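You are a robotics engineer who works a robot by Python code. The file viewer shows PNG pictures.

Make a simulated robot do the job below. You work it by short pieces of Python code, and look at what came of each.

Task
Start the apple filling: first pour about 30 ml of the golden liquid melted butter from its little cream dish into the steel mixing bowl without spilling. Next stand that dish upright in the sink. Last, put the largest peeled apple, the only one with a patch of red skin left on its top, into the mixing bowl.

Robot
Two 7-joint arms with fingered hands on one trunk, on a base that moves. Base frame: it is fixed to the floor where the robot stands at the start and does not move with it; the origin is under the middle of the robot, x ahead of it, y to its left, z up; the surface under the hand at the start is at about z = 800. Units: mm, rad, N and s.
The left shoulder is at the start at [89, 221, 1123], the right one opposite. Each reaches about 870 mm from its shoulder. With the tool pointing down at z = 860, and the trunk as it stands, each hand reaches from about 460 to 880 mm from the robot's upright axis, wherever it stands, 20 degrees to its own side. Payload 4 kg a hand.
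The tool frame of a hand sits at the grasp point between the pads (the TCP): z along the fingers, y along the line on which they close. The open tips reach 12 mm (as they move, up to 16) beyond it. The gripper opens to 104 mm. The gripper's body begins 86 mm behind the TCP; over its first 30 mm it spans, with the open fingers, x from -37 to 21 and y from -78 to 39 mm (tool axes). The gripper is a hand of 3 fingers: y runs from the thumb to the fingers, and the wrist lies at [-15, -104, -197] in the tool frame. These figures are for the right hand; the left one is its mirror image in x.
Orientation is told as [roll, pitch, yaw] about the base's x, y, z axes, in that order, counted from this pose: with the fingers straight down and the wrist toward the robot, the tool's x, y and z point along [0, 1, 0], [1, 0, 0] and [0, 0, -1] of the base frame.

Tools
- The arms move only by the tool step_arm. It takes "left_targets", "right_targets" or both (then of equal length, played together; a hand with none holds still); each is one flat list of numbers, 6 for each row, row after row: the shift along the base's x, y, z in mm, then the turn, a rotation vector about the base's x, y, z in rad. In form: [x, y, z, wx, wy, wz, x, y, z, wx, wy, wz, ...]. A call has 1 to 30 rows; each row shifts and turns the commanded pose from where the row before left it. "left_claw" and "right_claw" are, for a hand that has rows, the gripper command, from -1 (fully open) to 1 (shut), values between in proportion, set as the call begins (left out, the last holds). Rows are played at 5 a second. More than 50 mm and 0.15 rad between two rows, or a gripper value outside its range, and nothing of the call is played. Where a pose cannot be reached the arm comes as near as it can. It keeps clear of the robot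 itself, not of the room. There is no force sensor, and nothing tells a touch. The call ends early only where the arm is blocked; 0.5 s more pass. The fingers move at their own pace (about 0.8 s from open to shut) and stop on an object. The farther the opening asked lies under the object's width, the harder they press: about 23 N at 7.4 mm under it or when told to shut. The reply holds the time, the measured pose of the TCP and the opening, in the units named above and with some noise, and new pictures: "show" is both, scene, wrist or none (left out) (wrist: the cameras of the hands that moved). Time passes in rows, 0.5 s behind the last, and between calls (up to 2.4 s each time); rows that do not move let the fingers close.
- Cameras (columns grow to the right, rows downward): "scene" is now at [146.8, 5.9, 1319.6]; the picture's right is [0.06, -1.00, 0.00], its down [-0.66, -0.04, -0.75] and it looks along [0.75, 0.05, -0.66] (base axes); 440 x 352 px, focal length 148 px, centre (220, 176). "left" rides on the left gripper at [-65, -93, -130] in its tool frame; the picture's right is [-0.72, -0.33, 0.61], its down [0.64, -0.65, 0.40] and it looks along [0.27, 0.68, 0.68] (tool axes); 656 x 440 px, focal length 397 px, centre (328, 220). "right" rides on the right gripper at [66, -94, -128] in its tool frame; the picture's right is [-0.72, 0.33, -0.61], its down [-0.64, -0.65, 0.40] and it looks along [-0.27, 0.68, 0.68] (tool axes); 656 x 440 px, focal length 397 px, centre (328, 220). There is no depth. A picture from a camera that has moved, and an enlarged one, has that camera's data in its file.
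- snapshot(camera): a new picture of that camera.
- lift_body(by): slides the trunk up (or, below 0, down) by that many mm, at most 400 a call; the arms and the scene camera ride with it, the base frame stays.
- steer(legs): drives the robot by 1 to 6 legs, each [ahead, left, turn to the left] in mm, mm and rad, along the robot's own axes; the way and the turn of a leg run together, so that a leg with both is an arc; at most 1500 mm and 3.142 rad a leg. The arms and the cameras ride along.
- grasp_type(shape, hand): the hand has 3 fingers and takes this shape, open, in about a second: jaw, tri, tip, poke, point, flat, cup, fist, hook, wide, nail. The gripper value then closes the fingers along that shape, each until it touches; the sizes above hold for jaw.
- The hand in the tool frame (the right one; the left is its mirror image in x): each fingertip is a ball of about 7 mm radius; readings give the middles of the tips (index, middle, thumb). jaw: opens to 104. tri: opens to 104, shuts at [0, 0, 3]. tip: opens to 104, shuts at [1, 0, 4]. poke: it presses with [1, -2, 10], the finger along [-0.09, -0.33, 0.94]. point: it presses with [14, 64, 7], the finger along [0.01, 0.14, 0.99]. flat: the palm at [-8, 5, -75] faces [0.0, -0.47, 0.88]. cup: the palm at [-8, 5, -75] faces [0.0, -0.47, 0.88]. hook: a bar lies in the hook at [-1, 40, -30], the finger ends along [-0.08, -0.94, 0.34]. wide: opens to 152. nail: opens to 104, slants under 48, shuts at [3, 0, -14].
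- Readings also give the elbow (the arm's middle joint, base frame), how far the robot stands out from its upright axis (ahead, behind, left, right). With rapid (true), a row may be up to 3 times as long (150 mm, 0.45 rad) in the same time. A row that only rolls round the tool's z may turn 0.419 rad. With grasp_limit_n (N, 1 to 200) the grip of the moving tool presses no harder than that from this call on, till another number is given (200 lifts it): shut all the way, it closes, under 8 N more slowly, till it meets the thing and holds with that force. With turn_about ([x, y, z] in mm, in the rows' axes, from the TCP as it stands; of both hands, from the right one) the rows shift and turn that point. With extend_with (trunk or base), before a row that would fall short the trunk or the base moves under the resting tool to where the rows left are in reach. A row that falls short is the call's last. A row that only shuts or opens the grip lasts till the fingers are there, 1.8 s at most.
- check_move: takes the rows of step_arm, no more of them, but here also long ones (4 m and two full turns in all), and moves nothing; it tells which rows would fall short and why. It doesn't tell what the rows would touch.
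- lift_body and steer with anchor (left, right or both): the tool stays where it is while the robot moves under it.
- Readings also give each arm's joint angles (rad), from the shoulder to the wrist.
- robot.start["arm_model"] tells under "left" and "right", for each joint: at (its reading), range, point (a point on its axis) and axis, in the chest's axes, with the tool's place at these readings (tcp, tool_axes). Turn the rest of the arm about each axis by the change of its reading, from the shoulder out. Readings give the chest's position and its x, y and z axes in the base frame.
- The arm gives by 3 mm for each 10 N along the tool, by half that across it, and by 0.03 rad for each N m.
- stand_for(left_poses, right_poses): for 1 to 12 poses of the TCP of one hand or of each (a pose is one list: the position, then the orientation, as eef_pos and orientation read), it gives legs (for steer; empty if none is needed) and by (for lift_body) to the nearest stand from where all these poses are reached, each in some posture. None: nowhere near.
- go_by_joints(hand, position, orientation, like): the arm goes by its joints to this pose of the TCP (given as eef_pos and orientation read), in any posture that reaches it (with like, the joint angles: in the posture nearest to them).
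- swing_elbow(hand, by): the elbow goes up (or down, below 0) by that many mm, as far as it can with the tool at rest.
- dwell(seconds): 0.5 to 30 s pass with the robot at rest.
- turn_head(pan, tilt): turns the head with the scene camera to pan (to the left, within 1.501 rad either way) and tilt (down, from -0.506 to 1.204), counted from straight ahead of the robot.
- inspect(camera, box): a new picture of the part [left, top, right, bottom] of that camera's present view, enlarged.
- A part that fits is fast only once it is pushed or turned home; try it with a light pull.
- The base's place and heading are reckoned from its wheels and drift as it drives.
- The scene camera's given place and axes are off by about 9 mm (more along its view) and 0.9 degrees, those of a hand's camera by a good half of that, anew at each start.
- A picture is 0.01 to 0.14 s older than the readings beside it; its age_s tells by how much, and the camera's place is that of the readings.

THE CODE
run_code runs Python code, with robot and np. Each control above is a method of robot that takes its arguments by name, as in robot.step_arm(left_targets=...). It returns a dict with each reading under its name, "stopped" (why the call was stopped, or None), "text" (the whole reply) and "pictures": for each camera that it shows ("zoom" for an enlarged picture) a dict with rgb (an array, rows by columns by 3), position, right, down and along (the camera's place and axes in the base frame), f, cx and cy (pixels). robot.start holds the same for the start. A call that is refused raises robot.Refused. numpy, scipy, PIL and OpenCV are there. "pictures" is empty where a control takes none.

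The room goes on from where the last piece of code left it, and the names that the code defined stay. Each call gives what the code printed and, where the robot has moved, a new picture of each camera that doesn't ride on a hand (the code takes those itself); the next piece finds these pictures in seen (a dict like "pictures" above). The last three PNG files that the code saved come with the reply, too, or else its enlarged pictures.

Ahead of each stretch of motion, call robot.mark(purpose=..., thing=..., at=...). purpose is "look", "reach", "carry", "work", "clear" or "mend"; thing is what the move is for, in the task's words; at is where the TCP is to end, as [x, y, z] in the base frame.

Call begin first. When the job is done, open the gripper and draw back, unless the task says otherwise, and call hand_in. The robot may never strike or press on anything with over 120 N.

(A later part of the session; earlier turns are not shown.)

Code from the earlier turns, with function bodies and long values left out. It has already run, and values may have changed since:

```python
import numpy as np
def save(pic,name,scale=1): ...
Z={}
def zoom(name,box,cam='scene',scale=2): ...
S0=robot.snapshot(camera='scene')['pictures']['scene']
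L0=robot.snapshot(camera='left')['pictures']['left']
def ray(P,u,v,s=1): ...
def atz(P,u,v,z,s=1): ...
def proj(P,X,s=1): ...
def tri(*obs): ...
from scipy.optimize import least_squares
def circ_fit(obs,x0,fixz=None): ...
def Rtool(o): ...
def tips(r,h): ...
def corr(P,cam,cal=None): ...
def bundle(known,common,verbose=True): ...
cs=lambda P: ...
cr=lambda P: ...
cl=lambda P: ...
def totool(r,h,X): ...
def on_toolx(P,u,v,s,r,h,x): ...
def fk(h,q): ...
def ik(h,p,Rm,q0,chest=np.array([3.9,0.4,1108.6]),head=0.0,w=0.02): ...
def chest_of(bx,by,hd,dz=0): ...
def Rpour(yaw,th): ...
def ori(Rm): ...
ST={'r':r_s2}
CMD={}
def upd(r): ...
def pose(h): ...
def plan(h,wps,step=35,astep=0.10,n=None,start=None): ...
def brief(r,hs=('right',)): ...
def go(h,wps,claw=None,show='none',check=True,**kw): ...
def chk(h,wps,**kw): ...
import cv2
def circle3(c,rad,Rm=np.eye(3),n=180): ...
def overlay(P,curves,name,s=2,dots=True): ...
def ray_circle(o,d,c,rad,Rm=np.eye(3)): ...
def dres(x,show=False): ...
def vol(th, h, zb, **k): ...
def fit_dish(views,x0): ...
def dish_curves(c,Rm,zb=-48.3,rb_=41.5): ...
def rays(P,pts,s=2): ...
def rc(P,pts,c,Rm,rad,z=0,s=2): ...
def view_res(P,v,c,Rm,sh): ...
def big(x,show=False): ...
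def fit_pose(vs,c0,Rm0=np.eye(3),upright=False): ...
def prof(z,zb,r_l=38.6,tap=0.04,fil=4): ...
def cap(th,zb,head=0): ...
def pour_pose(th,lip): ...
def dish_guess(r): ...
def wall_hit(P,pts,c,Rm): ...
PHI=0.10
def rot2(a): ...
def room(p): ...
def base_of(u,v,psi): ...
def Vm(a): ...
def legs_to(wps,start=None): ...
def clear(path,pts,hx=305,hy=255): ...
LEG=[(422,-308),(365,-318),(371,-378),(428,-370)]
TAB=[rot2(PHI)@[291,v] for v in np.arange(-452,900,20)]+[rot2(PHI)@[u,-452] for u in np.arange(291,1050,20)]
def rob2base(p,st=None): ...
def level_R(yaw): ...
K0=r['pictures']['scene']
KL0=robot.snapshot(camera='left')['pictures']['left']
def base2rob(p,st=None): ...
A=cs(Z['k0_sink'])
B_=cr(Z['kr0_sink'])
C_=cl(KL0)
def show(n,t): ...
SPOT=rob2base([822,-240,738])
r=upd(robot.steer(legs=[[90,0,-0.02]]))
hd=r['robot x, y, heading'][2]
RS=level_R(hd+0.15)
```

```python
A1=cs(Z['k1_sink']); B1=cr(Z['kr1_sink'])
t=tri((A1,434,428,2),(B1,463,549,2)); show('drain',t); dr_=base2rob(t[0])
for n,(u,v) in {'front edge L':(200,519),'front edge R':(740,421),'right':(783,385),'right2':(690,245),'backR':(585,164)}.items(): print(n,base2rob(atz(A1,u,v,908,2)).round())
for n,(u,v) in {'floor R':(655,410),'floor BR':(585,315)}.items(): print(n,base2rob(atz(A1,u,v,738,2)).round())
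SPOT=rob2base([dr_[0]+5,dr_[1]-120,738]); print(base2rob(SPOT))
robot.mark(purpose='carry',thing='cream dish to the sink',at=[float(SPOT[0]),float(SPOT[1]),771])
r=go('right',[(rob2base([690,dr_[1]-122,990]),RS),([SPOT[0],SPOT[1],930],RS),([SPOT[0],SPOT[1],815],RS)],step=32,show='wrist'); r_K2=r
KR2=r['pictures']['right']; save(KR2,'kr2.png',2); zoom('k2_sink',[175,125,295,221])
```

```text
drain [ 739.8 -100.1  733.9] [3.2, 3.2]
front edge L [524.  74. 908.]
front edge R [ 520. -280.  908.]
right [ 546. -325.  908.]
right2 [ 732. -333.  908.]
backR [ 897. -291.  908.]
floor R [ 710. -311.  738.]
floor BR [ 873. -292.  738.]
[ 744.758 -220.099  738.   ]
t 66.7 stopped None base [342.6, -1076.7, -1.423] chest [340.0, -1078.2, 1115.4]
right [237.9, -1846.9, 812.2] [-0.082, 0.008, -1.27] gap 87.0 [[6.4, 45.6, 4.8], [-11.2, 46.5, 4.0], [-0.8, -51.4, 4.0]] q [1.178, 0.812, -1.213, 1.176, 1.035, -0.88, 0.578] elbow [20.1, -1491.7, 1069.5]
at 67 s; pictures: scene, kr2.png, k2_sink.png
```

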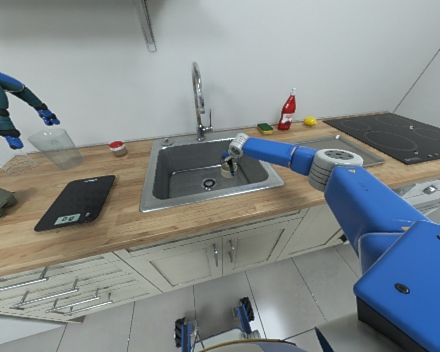

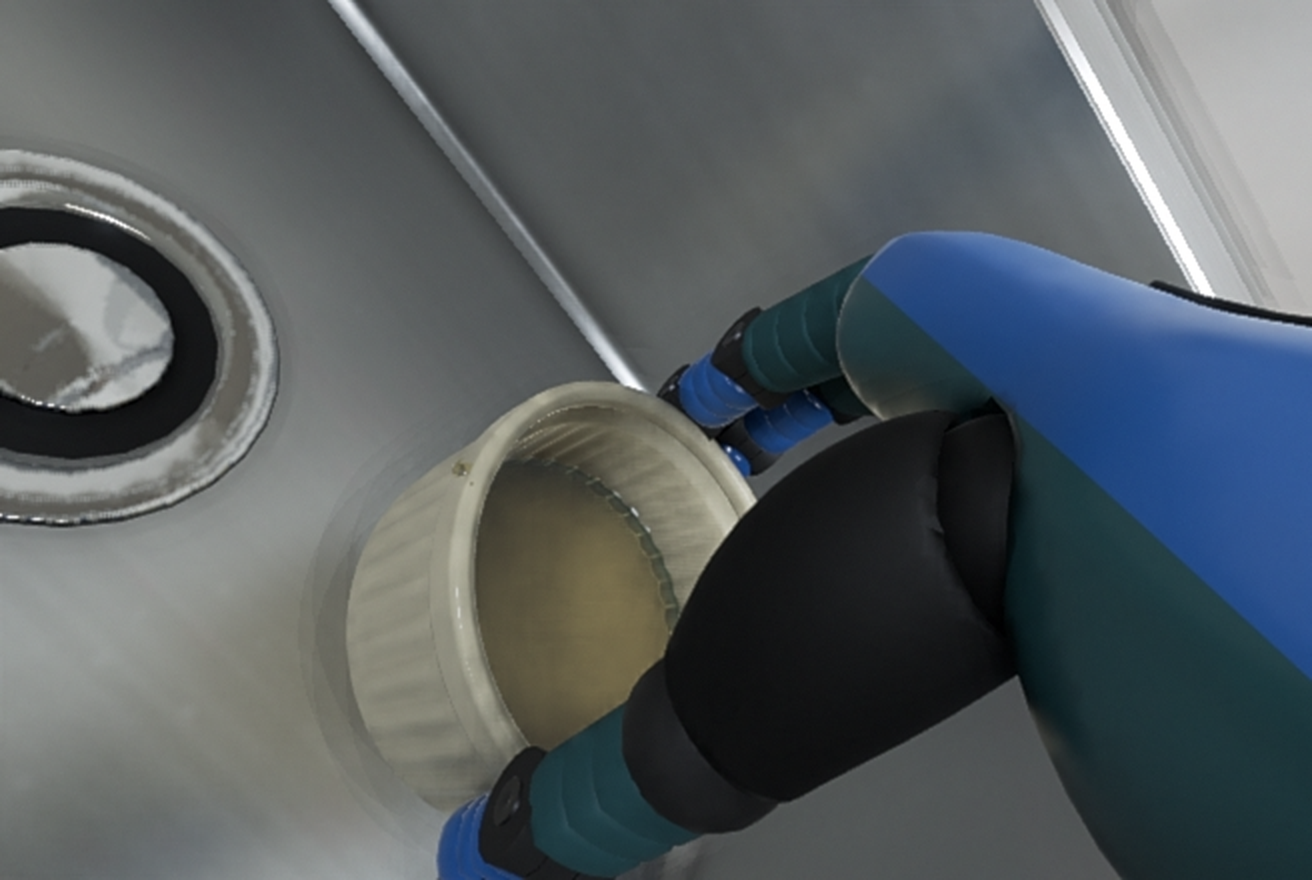

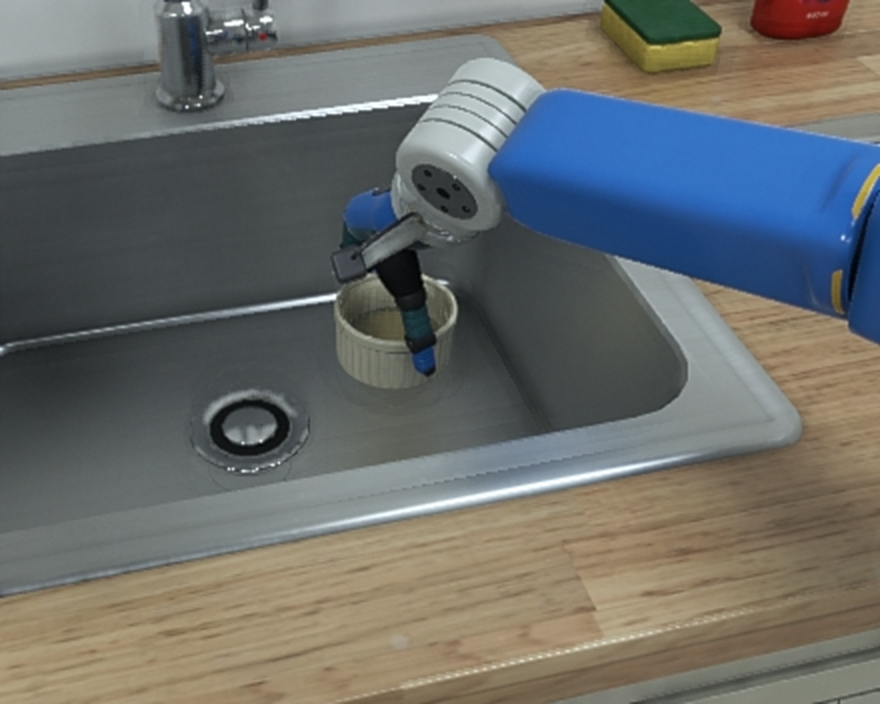

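```python
fl1=[(335,515),(350,465),(410,427),(480,445),(540,495),(575,570),(565,635),(500,674),(430,655),(365,595)]
fl2=[(0,149),(80,160),(160,195),(230,255),(270,320),(279,370),(260,435),(200,490),(120,520),(40,524)]
bk1=[(380,522),(395,482),(435,466),(490,480),(530,520),(546,570),(530,615),(485,633),(430,615),(395,570)]
bk2=[(20,207),(100,218),(170,260),(210,315),(217,360),(195,410),(140,447),(60,458),(0,450)]
fls=[(191,428),(205,455),(245,472),(290,460),(310,425)]; bks=[(210,428),(225,404),(255,399),(283,410),(290,428),(275,450),(245,456),(220,447)]
D0=rob2base(dr_)
for n,a,b,c_ in (('flange',fl1,fl2,fls),('black',bk1,bk2,bks)):
    print(n,'hand',circ_fit([(B1,a,2),(cr(KR2),b,2)],[*D0[:2],735,40]))
    print(n,'all',circ_fit([(B1,a,2),(cr(KR2),b,2),(cs(Z['k2_sink']),c_,2)],[*D0[:2],735,40]))
    for z in (725,735,745):
        print(z,[circ_fit([ob],[*D0[:2],z,40],z)[0][[0,1,3]].round(1) for ob in [(B1,a,2),(cr(KR2),b,2),(cs(Z['k2_sink']),c_,2)]])
zoom('k2_dish',[160,180,430,440],'right')
```

```text
flange hand (array([  350.038, -1819.481,   734.927,    45.664]), np.float64(1.0157243569515446))
flange all (array([  350.335, -1819.585,   735.941,    45.186]), np.float64(1.7960596268069033))
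725 [array([  353.6, -1826.6,    46. ]), array([  354.4, -1822.4,    49.1]), array([  353.3, -1834.3,    46.2])]
735 [array([  349.8, -1818.9,    44.9]), array([  350.7, -1818.7,    46.8]), array([  353. , -1824.1,    45.4])]
745 [array([  346. , -1811.3,    43.8]), array([  347.1, -1815. ,    44.5]), array([  352.7, -1813.9,    44.6])]
black hand (array([  349.041, -1817.876,   738.415,    30.999]), np.float64(0.4743425187770164))
black all (array([  350.257, -1818.544,   739.054,    31.03 ]), np.float64(2.222637992340596))
725 [array([  353.8, -1828.1,    32. ]), array([  354.4, -1822.5,    33.4]), array([  354.6, -1835.9,    31.8])]
735 [array([  350. , -1820.5,    31.2]), array([  350.8, -1818.8,    31.8]), array([  354.2, -1825.7,    31.3])]
745 [array([  346.2, -1812.8,    30.4]), array([  347.2, -1815.2,    30.3]), array([  353.9, -1815.4,    30.7])]
at 67 s; pictures: k2_dish.png
```

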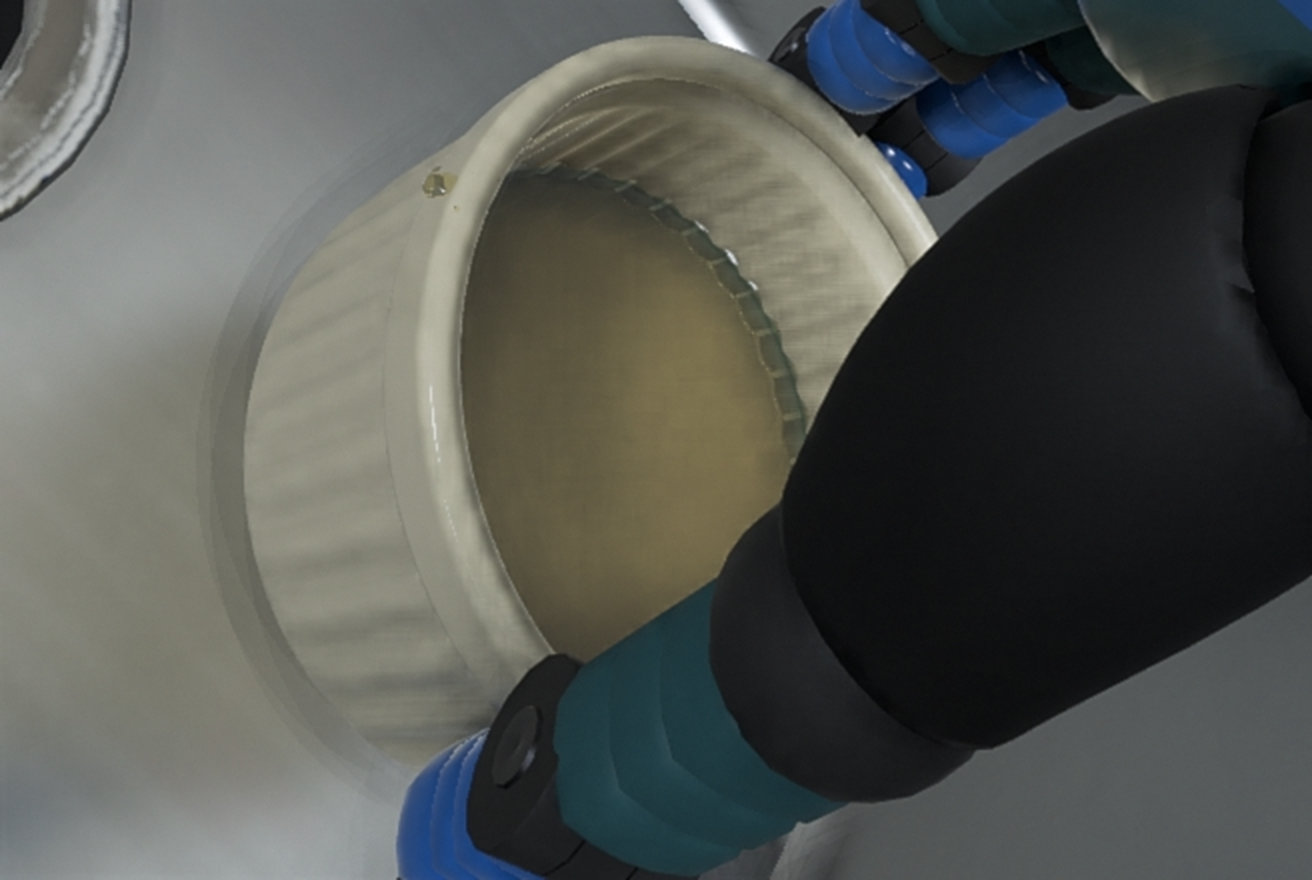

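```python
p,Rq=CMD['right']
r=go('right',[(p+[0,0,-43],Rq)],n=7); r_K3=r
zoom('k3_dish',[160,180,430,440],'right')
def shift(a,b,box):
    g=lambda z:cv2.cvtColor(np.ascontiguousarray(z['rgb']).astype(np.uint8),cv2.COLOR_RGB2GRAY).astype(np.float32)[box[1]:box[3],box[0]:box[2]]
    ga,gb=[cv2.GaussianBlur(np.hypot(cv2.Sobel(i,5,1,0),cv2.Sobel(i,5,0,1)),(0,0),1) for i in (g(a),g(b))]
    return cv2.phaseCorrelate(ga,gb,cv2.createHanningWindow(ga.shape[::-1],5))
print(shift(Z['k2_dish'],Z['k3_dish'],(215,5,385,120)))
zoom('k3_sink',[200,150,260,198])
```

```text
t 68.5 stopped None base [342.6, -1076.7, -1.423] chest [338.8, -1077.4, 1114.6]
right [236.6, -1845.0, 772.8] [-0.081, 0.006, -1.266] gap 87.0 [[6.4, 45.6, 4.8], [-11.2, 46.5, 4.0], [-0.8, -51.4, 4.0]] q [1.124, 0.766, -1.222, 1.124, 0.988, -0.817, 0.588] elbow [24.5, -1487.1, 1050.5]
((-1.4611416389622605, 0.5040355880372616), 0.5076796353304828)
at 69 s; pictures: scene, k3_dish.png, k3_sink.png
```

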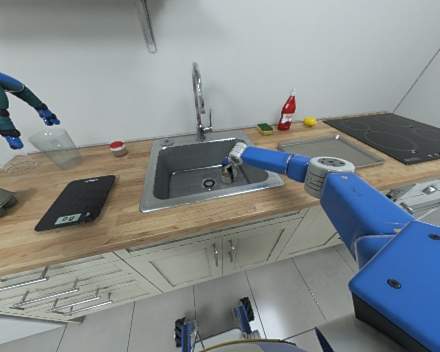

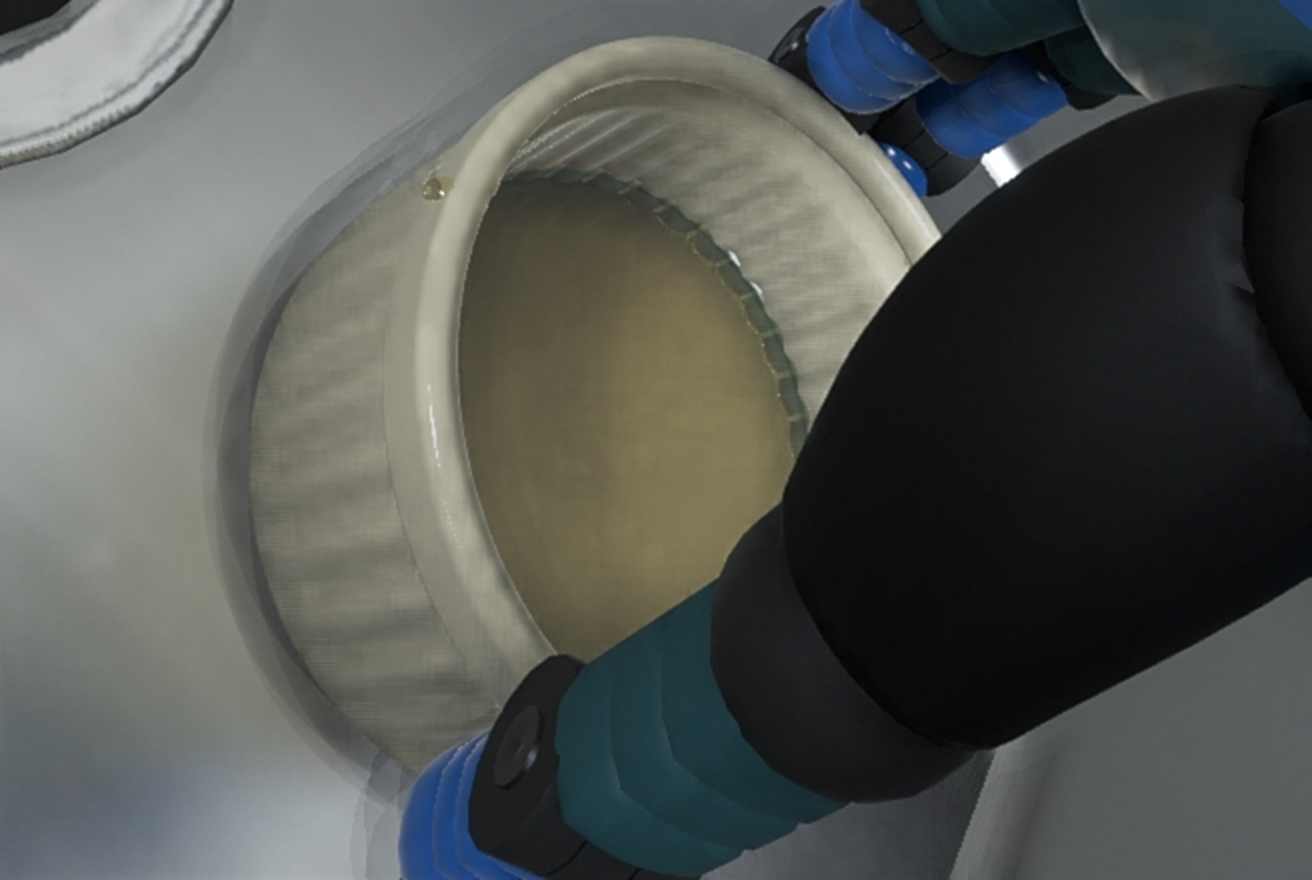

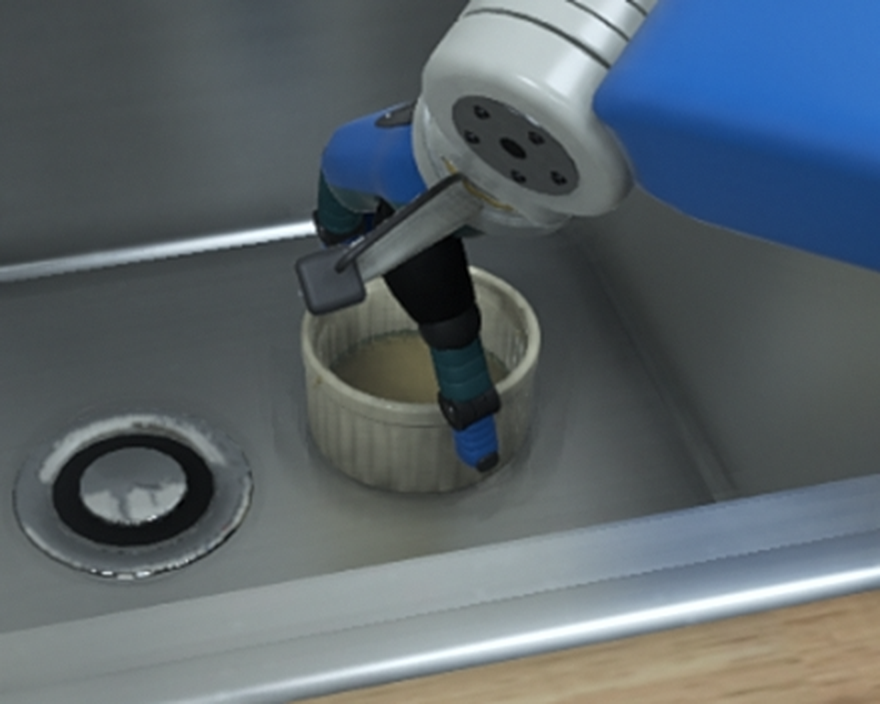

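```python
p,Rq=CMD['right']
r=go('right',[(p+[0,0,-2.5],Rq)],n=1); r_K4=r
zoom('k4_dish',[160,180,430,440],'right')
print('dish shift',shift(Z['k3_dish'],Z['k4_dish'],(215,5,385,120)),'drain shift',shift(Z['k3_dish'],Z['k4_dish'],(0,0,130,95)))
```

```text
t 68.9 stopped None base [342.6, -1076.7, -1.423] chest [338.9, -1076.9, 1114.6]
right [236.6, -1845.0, 772.6] [-0.081, 0.004, -1.266] gap 86.8 [[6.4, 45.6, 4.8], [-11.2, 46.5, 4.0], [-0.8, -51.4, 4.0]] q [1.124, 0.766, -1.22, 1.121, 0.988, -0.815, 0.586] elbow [24.5, -1487.1, 1050.5]
dish shift ((0.15467275414229675, -0.1260437163938093), 0.8335277734862434) drain shift ((0.7440109853952634, -0.49906495029016895), 0.9526880617494936)
at 69 s; pictures: scene, k4_dish.png
```

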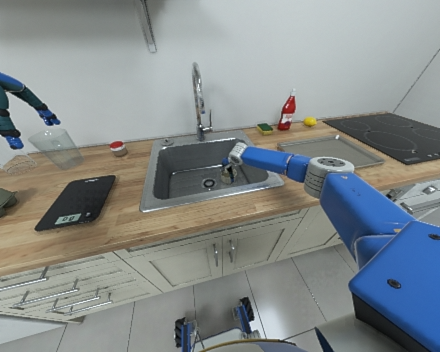

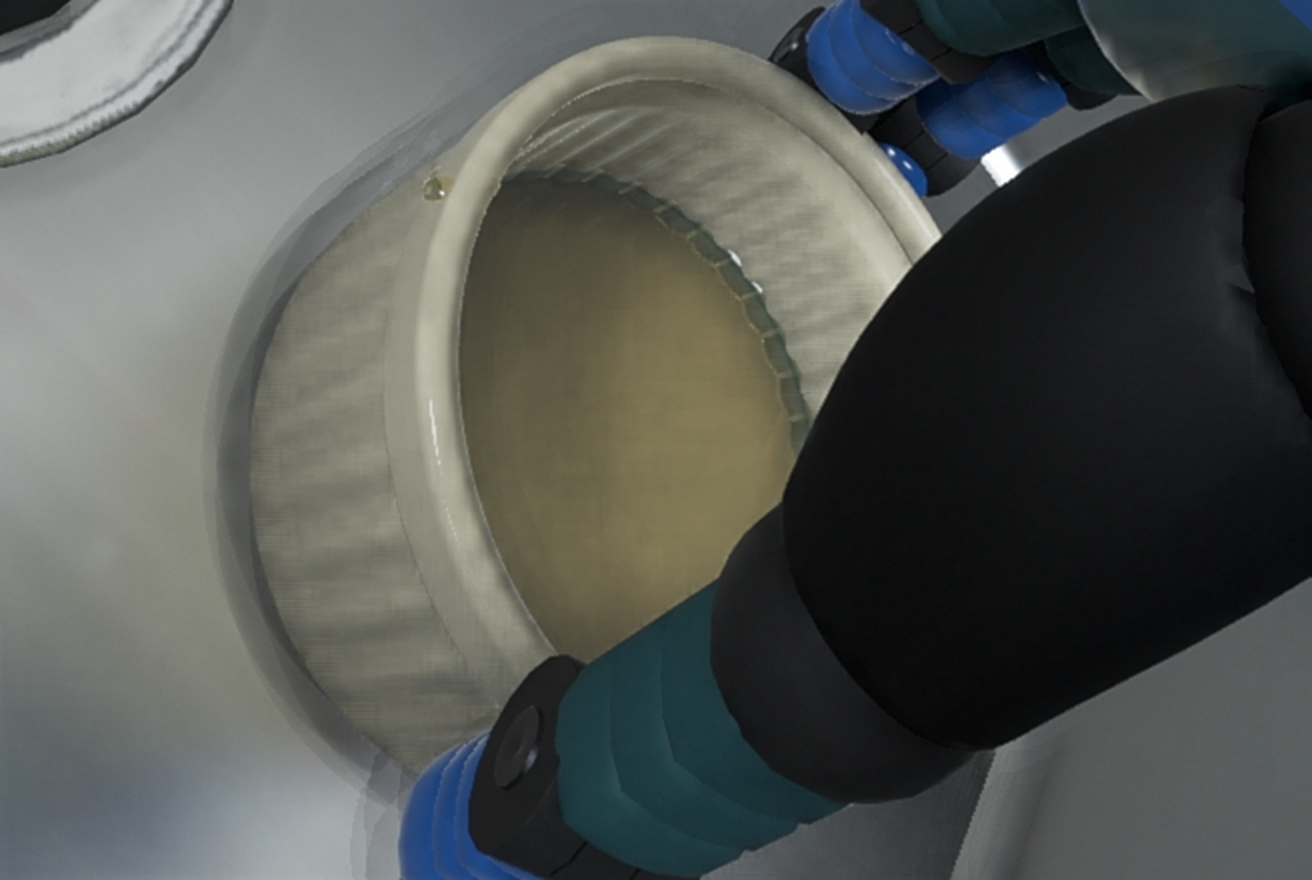

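```python
hd=ST['r']['robot x, y, heading'][2]
endp=rob2base([520,-230,1080])
robot.mark(purpose='clear',thing='cream dish in the sink',at=[float(v) for v in endp])
r=upd(robot.step_arm(right_targets=[0,0,1.5,0,0,0],right_claw=-0.6)); p,Rq=CMD['right']; CMD['right']=(p+[0,0,1.5],Rq)
r=upd(robot.step_arm(right_targets=[0]*6)) if r['right_finger_gap']<110 else r
brief(r)
r=go('right',[(p+[0,0,70],Rq),(rob2base([715,-222,965]),Rtool([0,0,hd+0.2])),(endp,Rtool([0,0,hd+0.5]))],step=38,show='wrist')
save(r['pictures']['right'],'kr5.png',1.5)
zoom('k5_sink',[190,145,270,209])
```

```text
t 70.4 stopped None base [342.6, -1076.7, -1.423] chest [338.7, -1077.8, 1114.5]
right [236.5, -1845.0, 770.7] [-0.081, 0.008, -1.267] gap 119.0 [[6.2, 65.9, -0.9], [-11.3, 68.4, -1.2], [0.0, -68.6, -4.0]] q [1.122, 0.764, -1.222, 1.119, 0.988, -0.815, 0.585] elbow [26.3, -1488.2, 1047.6]
t 73.7 stopped None base [342.6, -1076.7, -1.423] chest [339.7, -1078.3, 1112.5]
right [191.3, -1625.9, 1078.0] [0.0, -0.004, -0.922] gap 118.2 [[6.2, 65.9, -0.9], [-11.3, 68.4, -1.2], [0.0, -68.6, -4.0]] q [1.279, 1.55, -0.852, 2.053, 1.674, -1.173, 0.389] elbow [-134.3, -1360.3, 1197.7]
at 74 s; pictures: scene, kr5.png, k5_sink.png
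```

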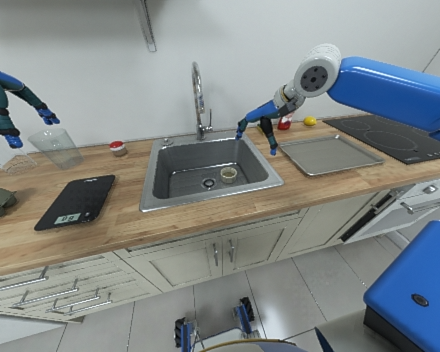

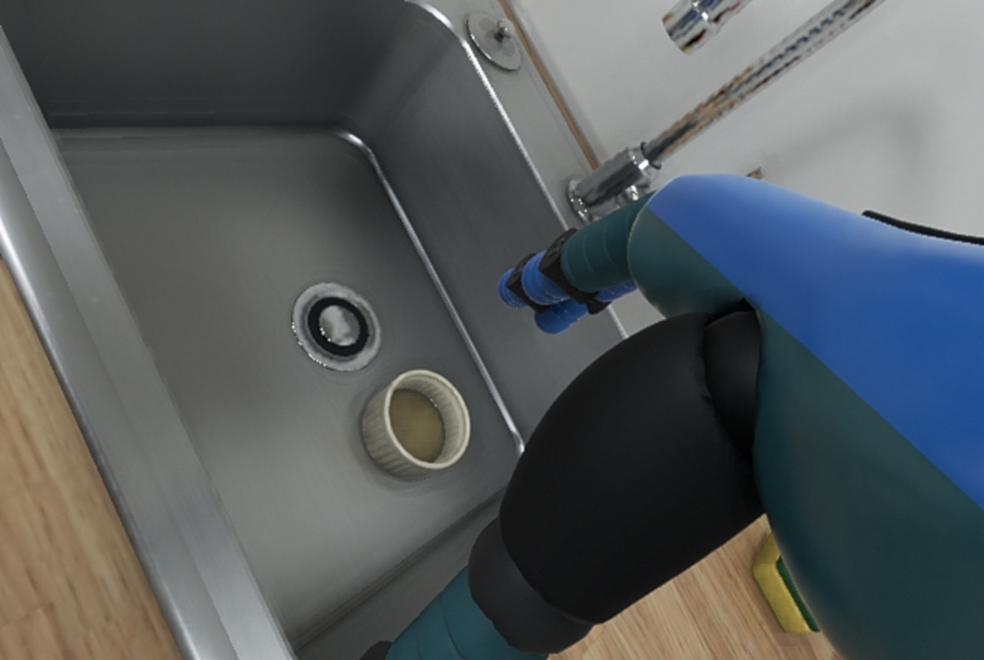

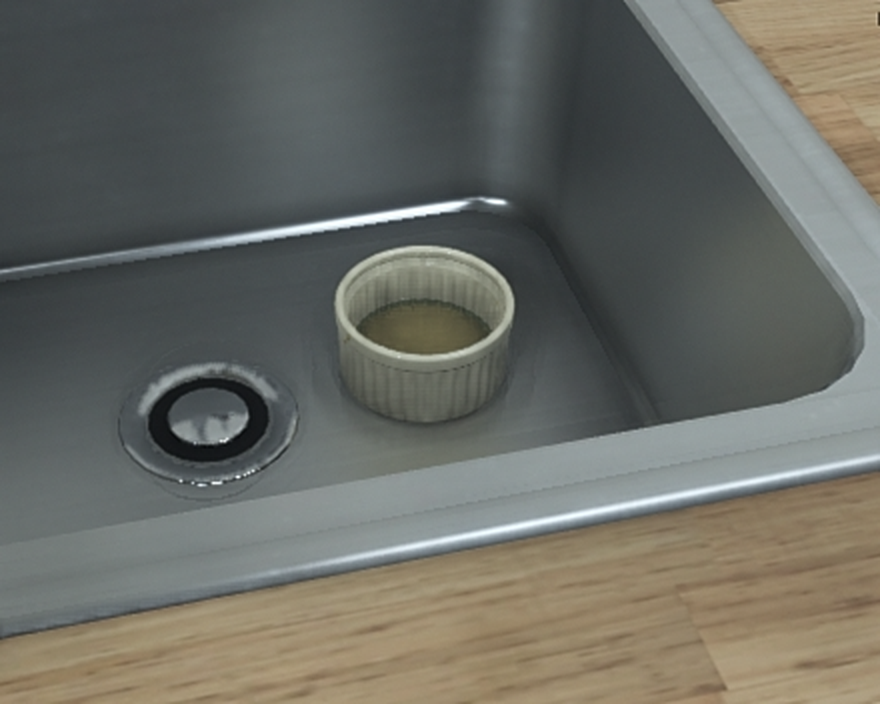

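```python
A0=cs(Z['apple0'])
print('stem',tri((A0,515,255,2),(cl(L0),437,622,1.5)))
for n,(u,v) in {'T':(550,318),'N1':(513,497),'N2':(280,410),'N3':(235,572)}.items(): X=atz(A0,u,v,845,2); print(n,X.round(),room(X).round())
for n,(u,v) in {'peony1':(330,230),'peony2':(665,115)}.items(): X=atz(A0,u,v,840,2); print(n,X.round(),room(X).round())
print('left leg',room(atz(cs(S0),47,310,0)),room(atz(cs(S0),56,297,0)))
print('now',room(ST['r']['robot x, y, heading']),ST['r']['robot x, y, heading'][2]-PHI)
cur=np.array(ST['r']['robot x, y, heading'])
res_=[]
for w1 in [(150,-980,-1.4),(100,-950,-1.2),(50,-900,-1.2)]:
  for w2 in [(-200,-600,-0.8),(-200,-500,-0.6),(-180,-500,-0.3),(-200,-400,-0.3),(-150,-550,-0.1)]:
    for w3 in [(-130,50,0.05),(-150,100,0.1),None]:
        wp=[base_of(*w1),base_of(*w2)]+([base_of(*w3)] if w3 else [])+[base_of(-20,470,0.2)]
        legs,path=legs_to(wp); L=np.linalg.norm(np.diff(path[:,:2],axis=0),axis=1).sum()
        CAB=[rot2(PHI)@[u,-1500] for u in np.arange(-1300,1100,30)]
        res_.append((round(L),clear(path,LEG),clear(path,CAB),clear(path,TAB,150,200),w1,w2,w3))
print(sorted([q for q in res_ if q[1]>=105 and q[2]>=60])[:8])
```

```text
stem (array([659.618, 577.449, 875.778]), [0.5, 0.5])
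T [664. 584. 845.] [718. 515.]
N1 [582. 542. 845.] [633. 482.]
N2 [615. 644. 845.] [676. 580.]
N3 [547. 607. 845.] [605. 549.]
peony1 [711. 701. 840.] [778. 626.]
peony2 [786. 620. 840.] [844. 538.]
left leg [ 322.772 1176.628] [ 391.194 1170.991]
now [  233.398 -1105.524] -1.5230000000000001
[(1754, 108, 78, 124, (50, -900, -1.2), (-200, -500, -0.6), (-130, 50, 0.05)), (1754, 108, 78, 124, (100, -950, -1.2), (-200, -500, -0.6), (-130, 50, 0.05)), (1760, 108, 78, 124, (150, -980, -1.4), (-200, -500, -0.6), (-130, 50, 0.05)), (1762, 110, 78, 124, (50, -900, -1.2), (-200, -500, -0.6), (-150, 100, 0.1)), (1762, 110, 78, 124, (100, -950, -1.2), (-200, -500, -0.6), (-150, 100, 0.1)), (1768, 110, 78, 124, (150, -980, -1.4), (-200, -500, -0.6), (-150, 100, 0.1))]
at 74 s; pictures: none, as the robot has not moved
```

```python
wp=[base_of(100,-950,-1.2),base_of(-220,-500,-0.6),base_of(-150,100,0.1),base_of(0,530,0.15)]
legs,path=legs_to(wp); print(np.round(legs,2),clear(path,LEG),clear(path,CAB),clear(path,TAB,150,200))
robot.mark(purpose='reach',thing='largest peeled apple with the red patch',at=[662,580,848])
r=upd(robot.steer(legs=legs)); CMD.clear(); brief(r,('right','left')); r_A0=r
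SA=r['pictures']['scene']; save(SA,'sa.png',3)
RA=robot.snapshot(camera='right')['pictures']['right']; save(RA,'ra.png',2)
```

```text
[[-180.63  -98.6     0.32]
 [-559.77   29.5     0.6 ]
 [ -82.29  611.07    0.7 ]
 [ 202.46  407.99    0.05]] 127 78 113
t 84.2 stopped None base [-46.9, 506.6, 0.241] chest [-42.6, 507.7, 1113.0]
right [517.4, 412.3, 1078.1] [0.001, 0.001, 0.744] gap 118.4 [[6.2, 67.8, -0.9], [-11.3, 68.4, -1.2], [0.0, -68.6, -4.0]] q [1.279, 1.546, -0.852, 2.047, 1.677, -1.178, 0.386] elbow [283.5, 66.1, 1198.3]
left [409.5, 914.8, 1184.6] [0.0, 0.001, 0.244] gap 103.7 [[-5.4, 57.7, 3.5], [10.9, 59.2, 4.2], [0.1, -59.1, 2.5]] q [1.189, 1.208, -0.269, 1.833, 1.297, -1.906, 0.682] elbow [117.3, 1033.8, 1153.4]
at 84 s; pictures: scene, sa.png, ra.png
```

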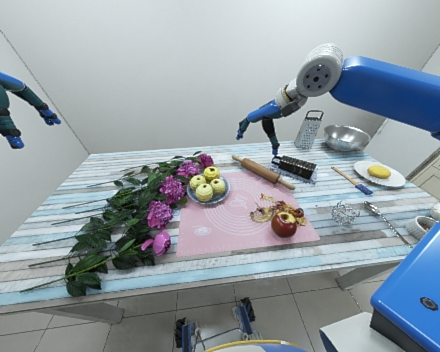

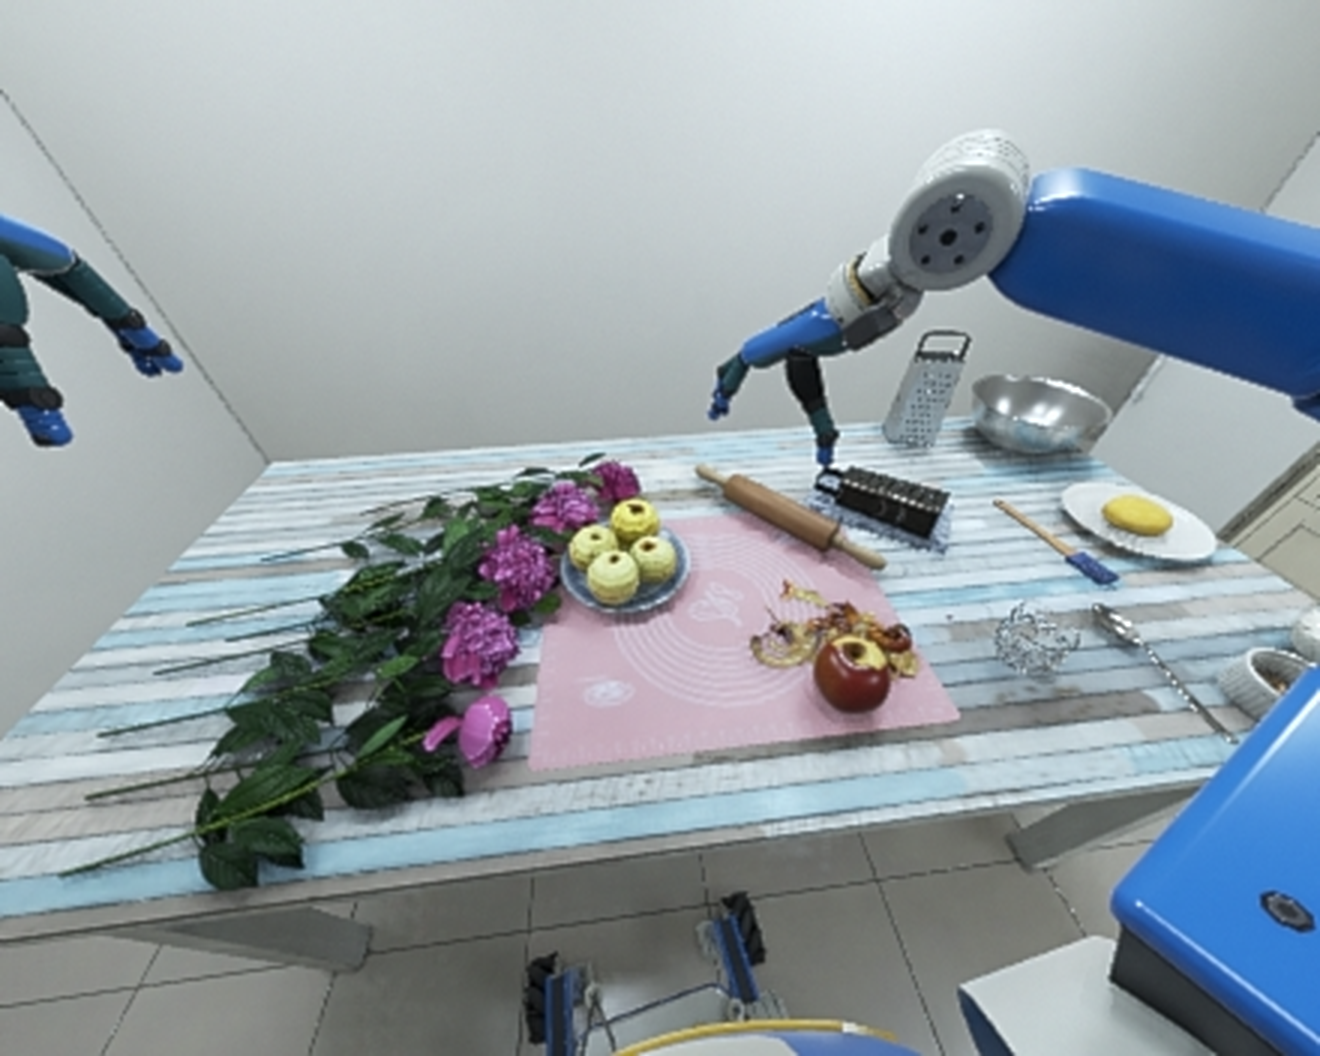

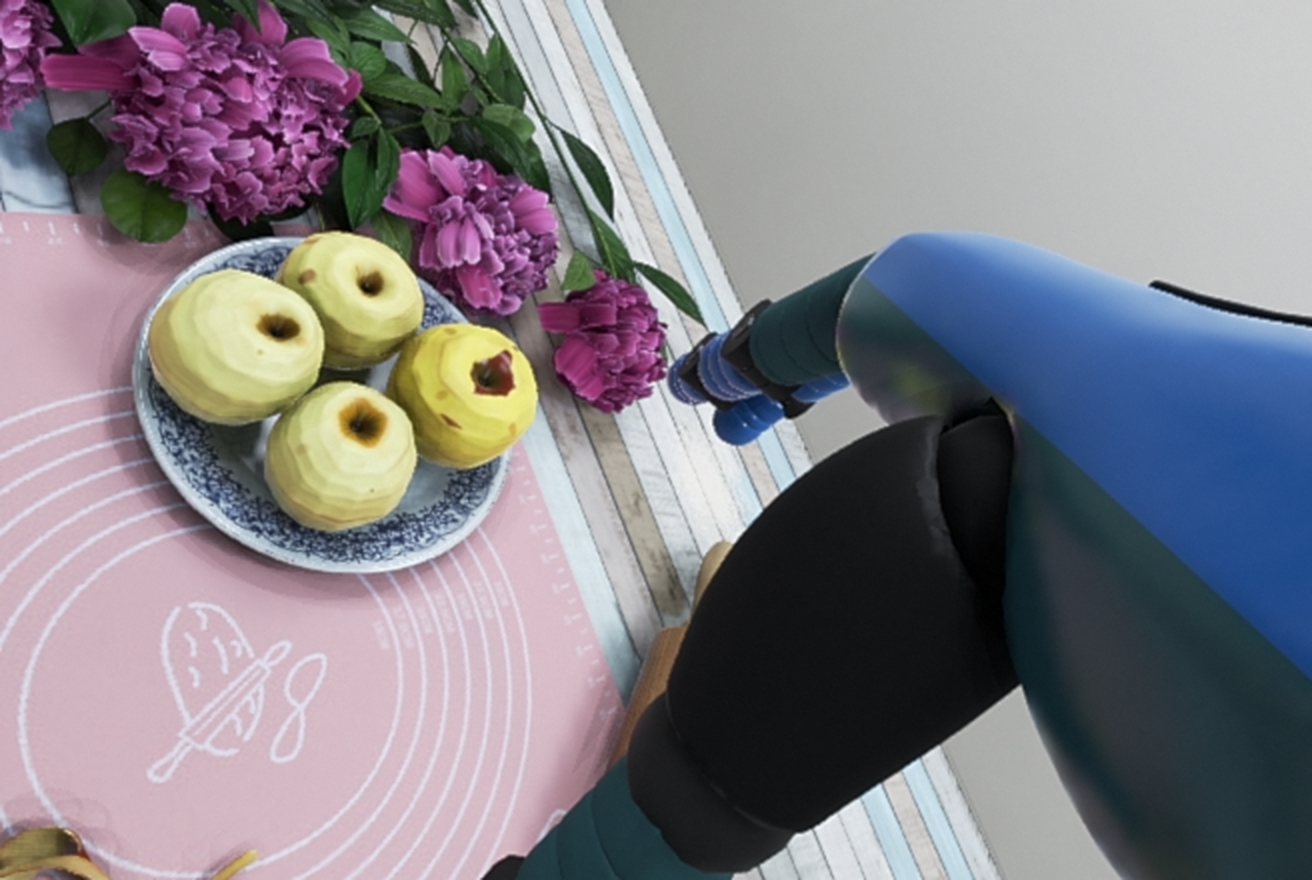

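```python
zoom('a0_s',[172,148,242,204]); zoom('a0_r',[55,70,355,295],'right'); zoom('a0_bowl',[290,100,410,196])
```

```text
at 84 s; pictures: a0_s.png, a0_r.png, a0_bowl.png
```

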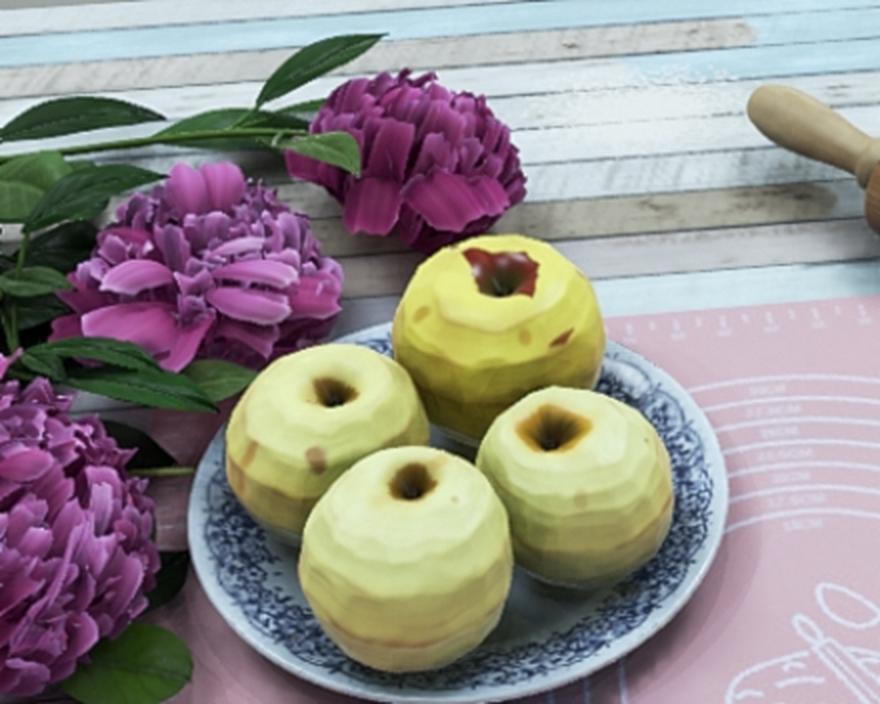

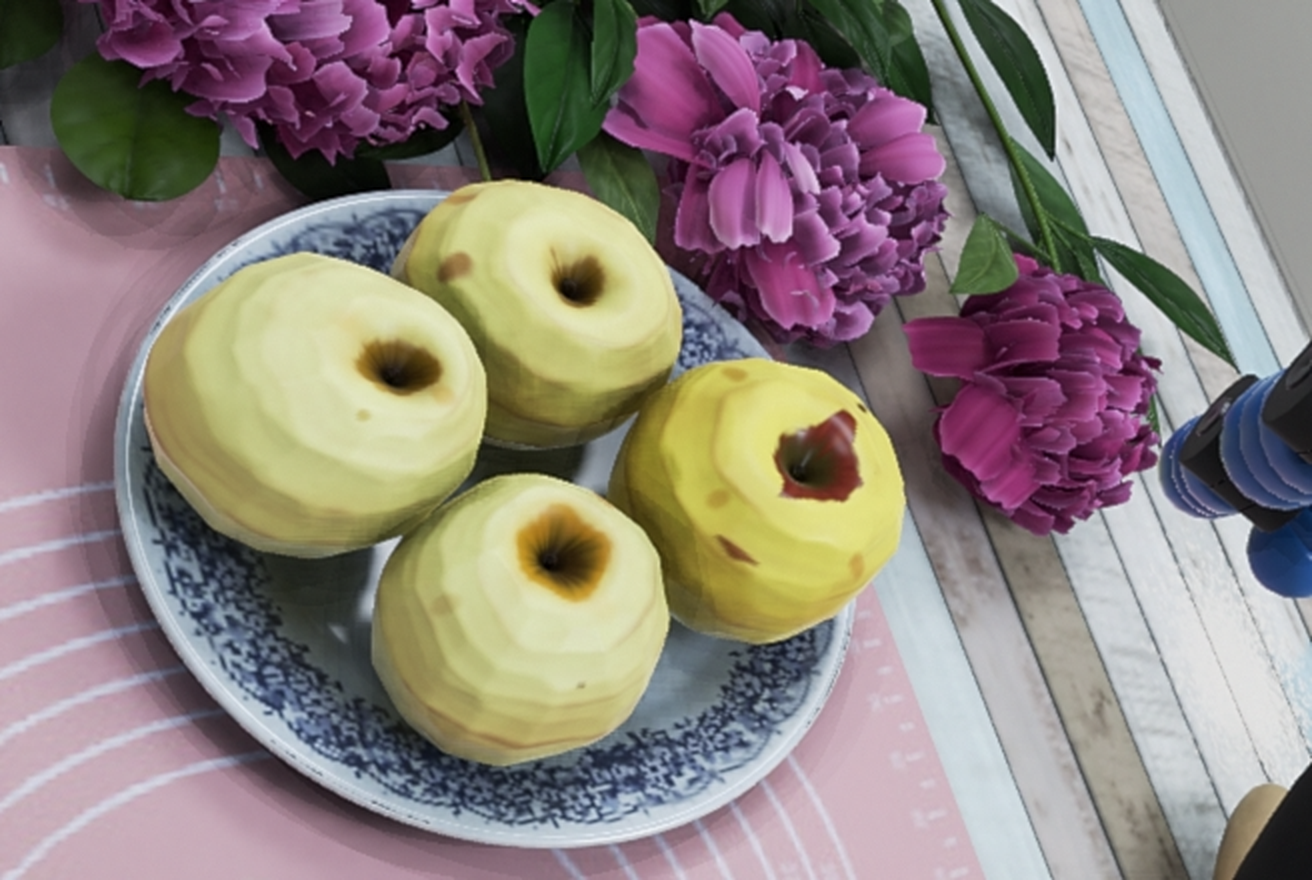

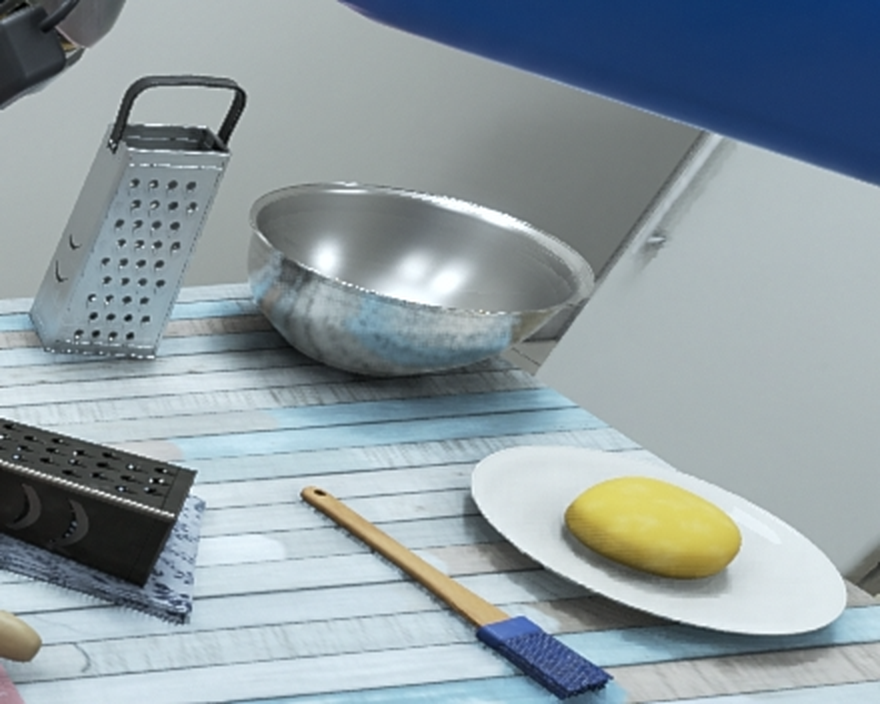

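```python
As=cs(Z['a0_s']); Ar=cr(Z['a0_r'])
def sph(obs,x0):
    def res(x):
        out=[]
        for P,pts in obs:
            o,d=rays(P,pts); w=x[:3]-o; out.append(np.linalg.norm(w-d*(d@w)[:,None],axis=1)-x[3])
        return np.concatenate(out)
    f=least_squares(res,x0); return f.x,np.round(f.fun,1)
sil={'T':([(392,335),(403,295),(432,257),(470,238),(510,234),(550,245),(585,280),(605,330),(600,378),(435,425)],[(610,490),(630,430),(680,375),(740,359),(820,370),(870,405),(898,460),(904,520),(880,580),(830,620),(760,643),(690,628)]),
'N1':([(477,455),(500,412),(550,388),(610,397),(655,430),(673,490),(660,545),(620,580),(570,588),(520,565)],[(372,640),(385,565),(440,510),(510,475),(580,485),(640,530),(667,600),(650,680),(590,740),(500,765),(430,738),(390,695)]),
'N2':([(226,450),(240,400),(285,355),(340,343),(390,358),(420,395),(429,435),(240,500),(280,535)],[(395,265),(430,210),(495,180),(570,190),(640,230),(680,300),(675,370),(630,420),(560,448),(495,443)]),
'N3':([(299,565),(310,515),(350,470),(405,446),(465,460),(500,500),(513,555),(500,615),(460,657),(400,672),(345,652),(312,610)],[(144,400),(165,330),(230,275),(305,252),(390,275),(460,325),(487,400),(470,470),(400,535),(310,558),(220,535),(160,470)])}
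AP={}
for n,(a,b) in sil.items():
    x0=tri((As,*np.mean(a,0),2),(Ar,*np.mean(b,0),2))[0]; AP[n],e=sph([(As,a),(Ar,b)],[*x0,40]); print(n,AP[n].round(1),e)
for n,a,b in [('patch corner',(533,297),(846,501)),('red spot',(561,338),(735,550)),('N2 spot',(317,460),(455,266)),('peony1',(235,290),(790,250)),('peony2',(430,170),(1060,400)),('peony1 petal',(300,320),(830,320))]:
    print(n,tri((As,*a,2),(Ar,*b,2)))
pl=[(115,470),(150,610),(260,740),(400,825),(540,849),(700,815),(810,720),(853,630),(300,207),(170,300)]; ps=[(188,510),(215,600),(300,676),(480,703),(620,660),(700,580),(729,490),(700,410),(640,357)]
print('plate',circ_fit([(Ar,pl,2),(As,ps,2)],[600,590,820,105]))
T=AP['T']
for yaw in np.arange(0.6,1.7,0.1):
    R_=Rtool([0,0,yaw]); tp=T[:3]+np.array([[6,60,0],[-11,60,0],[0,-60,0]])@R_.T
    print(round(yaw,1),[[round(np.linalg.norm((t-AP[n][:3])[:2])-AP[n][3]-8) for t in tp] for n in ('N1','N2')])
```

```text
T [635.9 567.7 849.5  40.5] [ 0.5  0.2  0.6  0.4  0.5  0.8 -0.7 -0.4 -0.1 -0.4  0.3 -0.5  0.1 -1.
 -0.4  0.1 -0.5 -0.  -0.  -1.   0.6  1. ]
N1 [565.4 538.2 842.4  35.4] [ 1.1  2.2  0.9 -1.1 -0.5 -0.6  0.9  0.9  0.1 -1.9 -0.4 -0.9 -2.2  0.6
  0.7  0.1 -1.  -1.4 -0.7  1.6  1.1  0.5]
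N2 [586.6 627.1 842.8  37.1] [ 0.5 -0.2  0.2  0.7  1.4 -0.  -1.6  0.6 -0.4  0.5  0.6 -0.1 -2.  -1.1
  0.4  1.  -0.5 -0.4  0.3]
N3 [524.9 592.8 849.9  36.4] [ 0.4  0.2 -0.1  1.9  1.9 -0.1 -1.7 -0.8  0.2  0.8  0.6 -0.2 -0.1 -0.8
 -1.5 -0.3 -1.2  0.4 -0.  -1.  -1.4  0.3  1.6  0.8]
patch corner (array([651.297, 557.476, 862.193]), [3.6, 3.6])
red spot (array([610.41 , 542.698, 872.665]), [0.7, 0.7])
N2 spot (array([556.83 , 625.823, 865.397]), [0.3, 0.3])
peony1 (array([692.211, 678.311, 823.45 ]), [5.8, 5.8])
peony2 (array([766.137, 607.209, 839.279]), [3.7, 3.7])
peony1 petal (array([713.343, 661.894, 796.42 ]), [1.5, 1.5])
plate (array([584.18 , 581.329, 822.114,  98.892]), np.float64(0.6564720708264994))
0.6 [[92, 94, -22], [52, 65, 48]]
0.7 [[91, 94, -17], [48, 61, 53]]
0.8 [[89, 93, -12], [43, 57, 58]]
0.9 [[87, 92, -6], [37, 52, 62]]
1.0 [[85, 91, 0], [32, 47, 66]]
1.1 [[83, 89, 6], [26, 42, 70]]
1.2 [[80, 87, 12], [20, 37, 73]]
1.3 [[77, 85, 18], [14, 31, 77]]
1.4 [[73, 83, 24], [8, 25, 80]]
1.5 [[70, 80, 29], [2, 19, 82]]
1.6 [[66, 77, 35], [-4, 13, 85]]
at 84 s; pictures: none, as the robot has not moved
```

```python
for z in (815,835,855): print('peony edge',z,atz(As,342,290,z,2).round(),atz(As,300,352,z,2).round(),atz(Ar,830,345,z,2).round(),atz(Ar,750,325,z,2).round())
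RA_=Rtool([0,0,1.27]); pa=T[:3]+RA_[:,0]*0.7
chk('right',[([pa[0],pa[1],925],RA_),([pa[0],pa[1],845],RA_)])
robot.mark(purpose='reach',thing='largest peeled apple with the red patch',at=[float(pa[0]),float(pa[1]),847])
r=go('right',[([pa[0]-12,pa[1]-16,975],Rtool([0,0,1.2])),([pa[0],pa[1],912],RA_)],claw=-0.33); r_A1=r
zoom('a1_r',[80,170,420,440],'right'); zoom('a1_s',[180,140,250,196])
```

```text
peony edge 815 [709. 640. 815.] [670. 653. 815.] [698. 641. 815.] [670. 647. 815.]
peony edge 835 [685. 635. 835.] [647. 648. 835.] [684. 629. 835.] [656. 634. 835.]
peony edge 855 [661. 630. 855.] [625. 642. 855.] [669. 617. 855.] [643. 622. 855.]
12 every row is in reach
right fingertips at the last pose, as now bent (base frame): [[649.0, 634.0, 845.0], [665.0, 629.0, 845.0], [615.0, 503.0, 848.0]]
t 86.6 stopped None base [-46.8, 506.4, 0.241] chest [-43.1, 507.6, 1118.4]
right [635.2, 569.0, 910.9] [0.0, 0.003, 1.268] gap 102.4 [[6.2, 54.0, 4.7], [-11.2, 57.1, 4.5], [0.1, -57.7, 2.0]] q [1.197, 0.82, -0.981, 1.312, 1.616, -1.058, -0.394] elbow [402.5, 226.5, 1082.9]
at 87 s; pictures: scene, a1_r.png, a1_s.png
```

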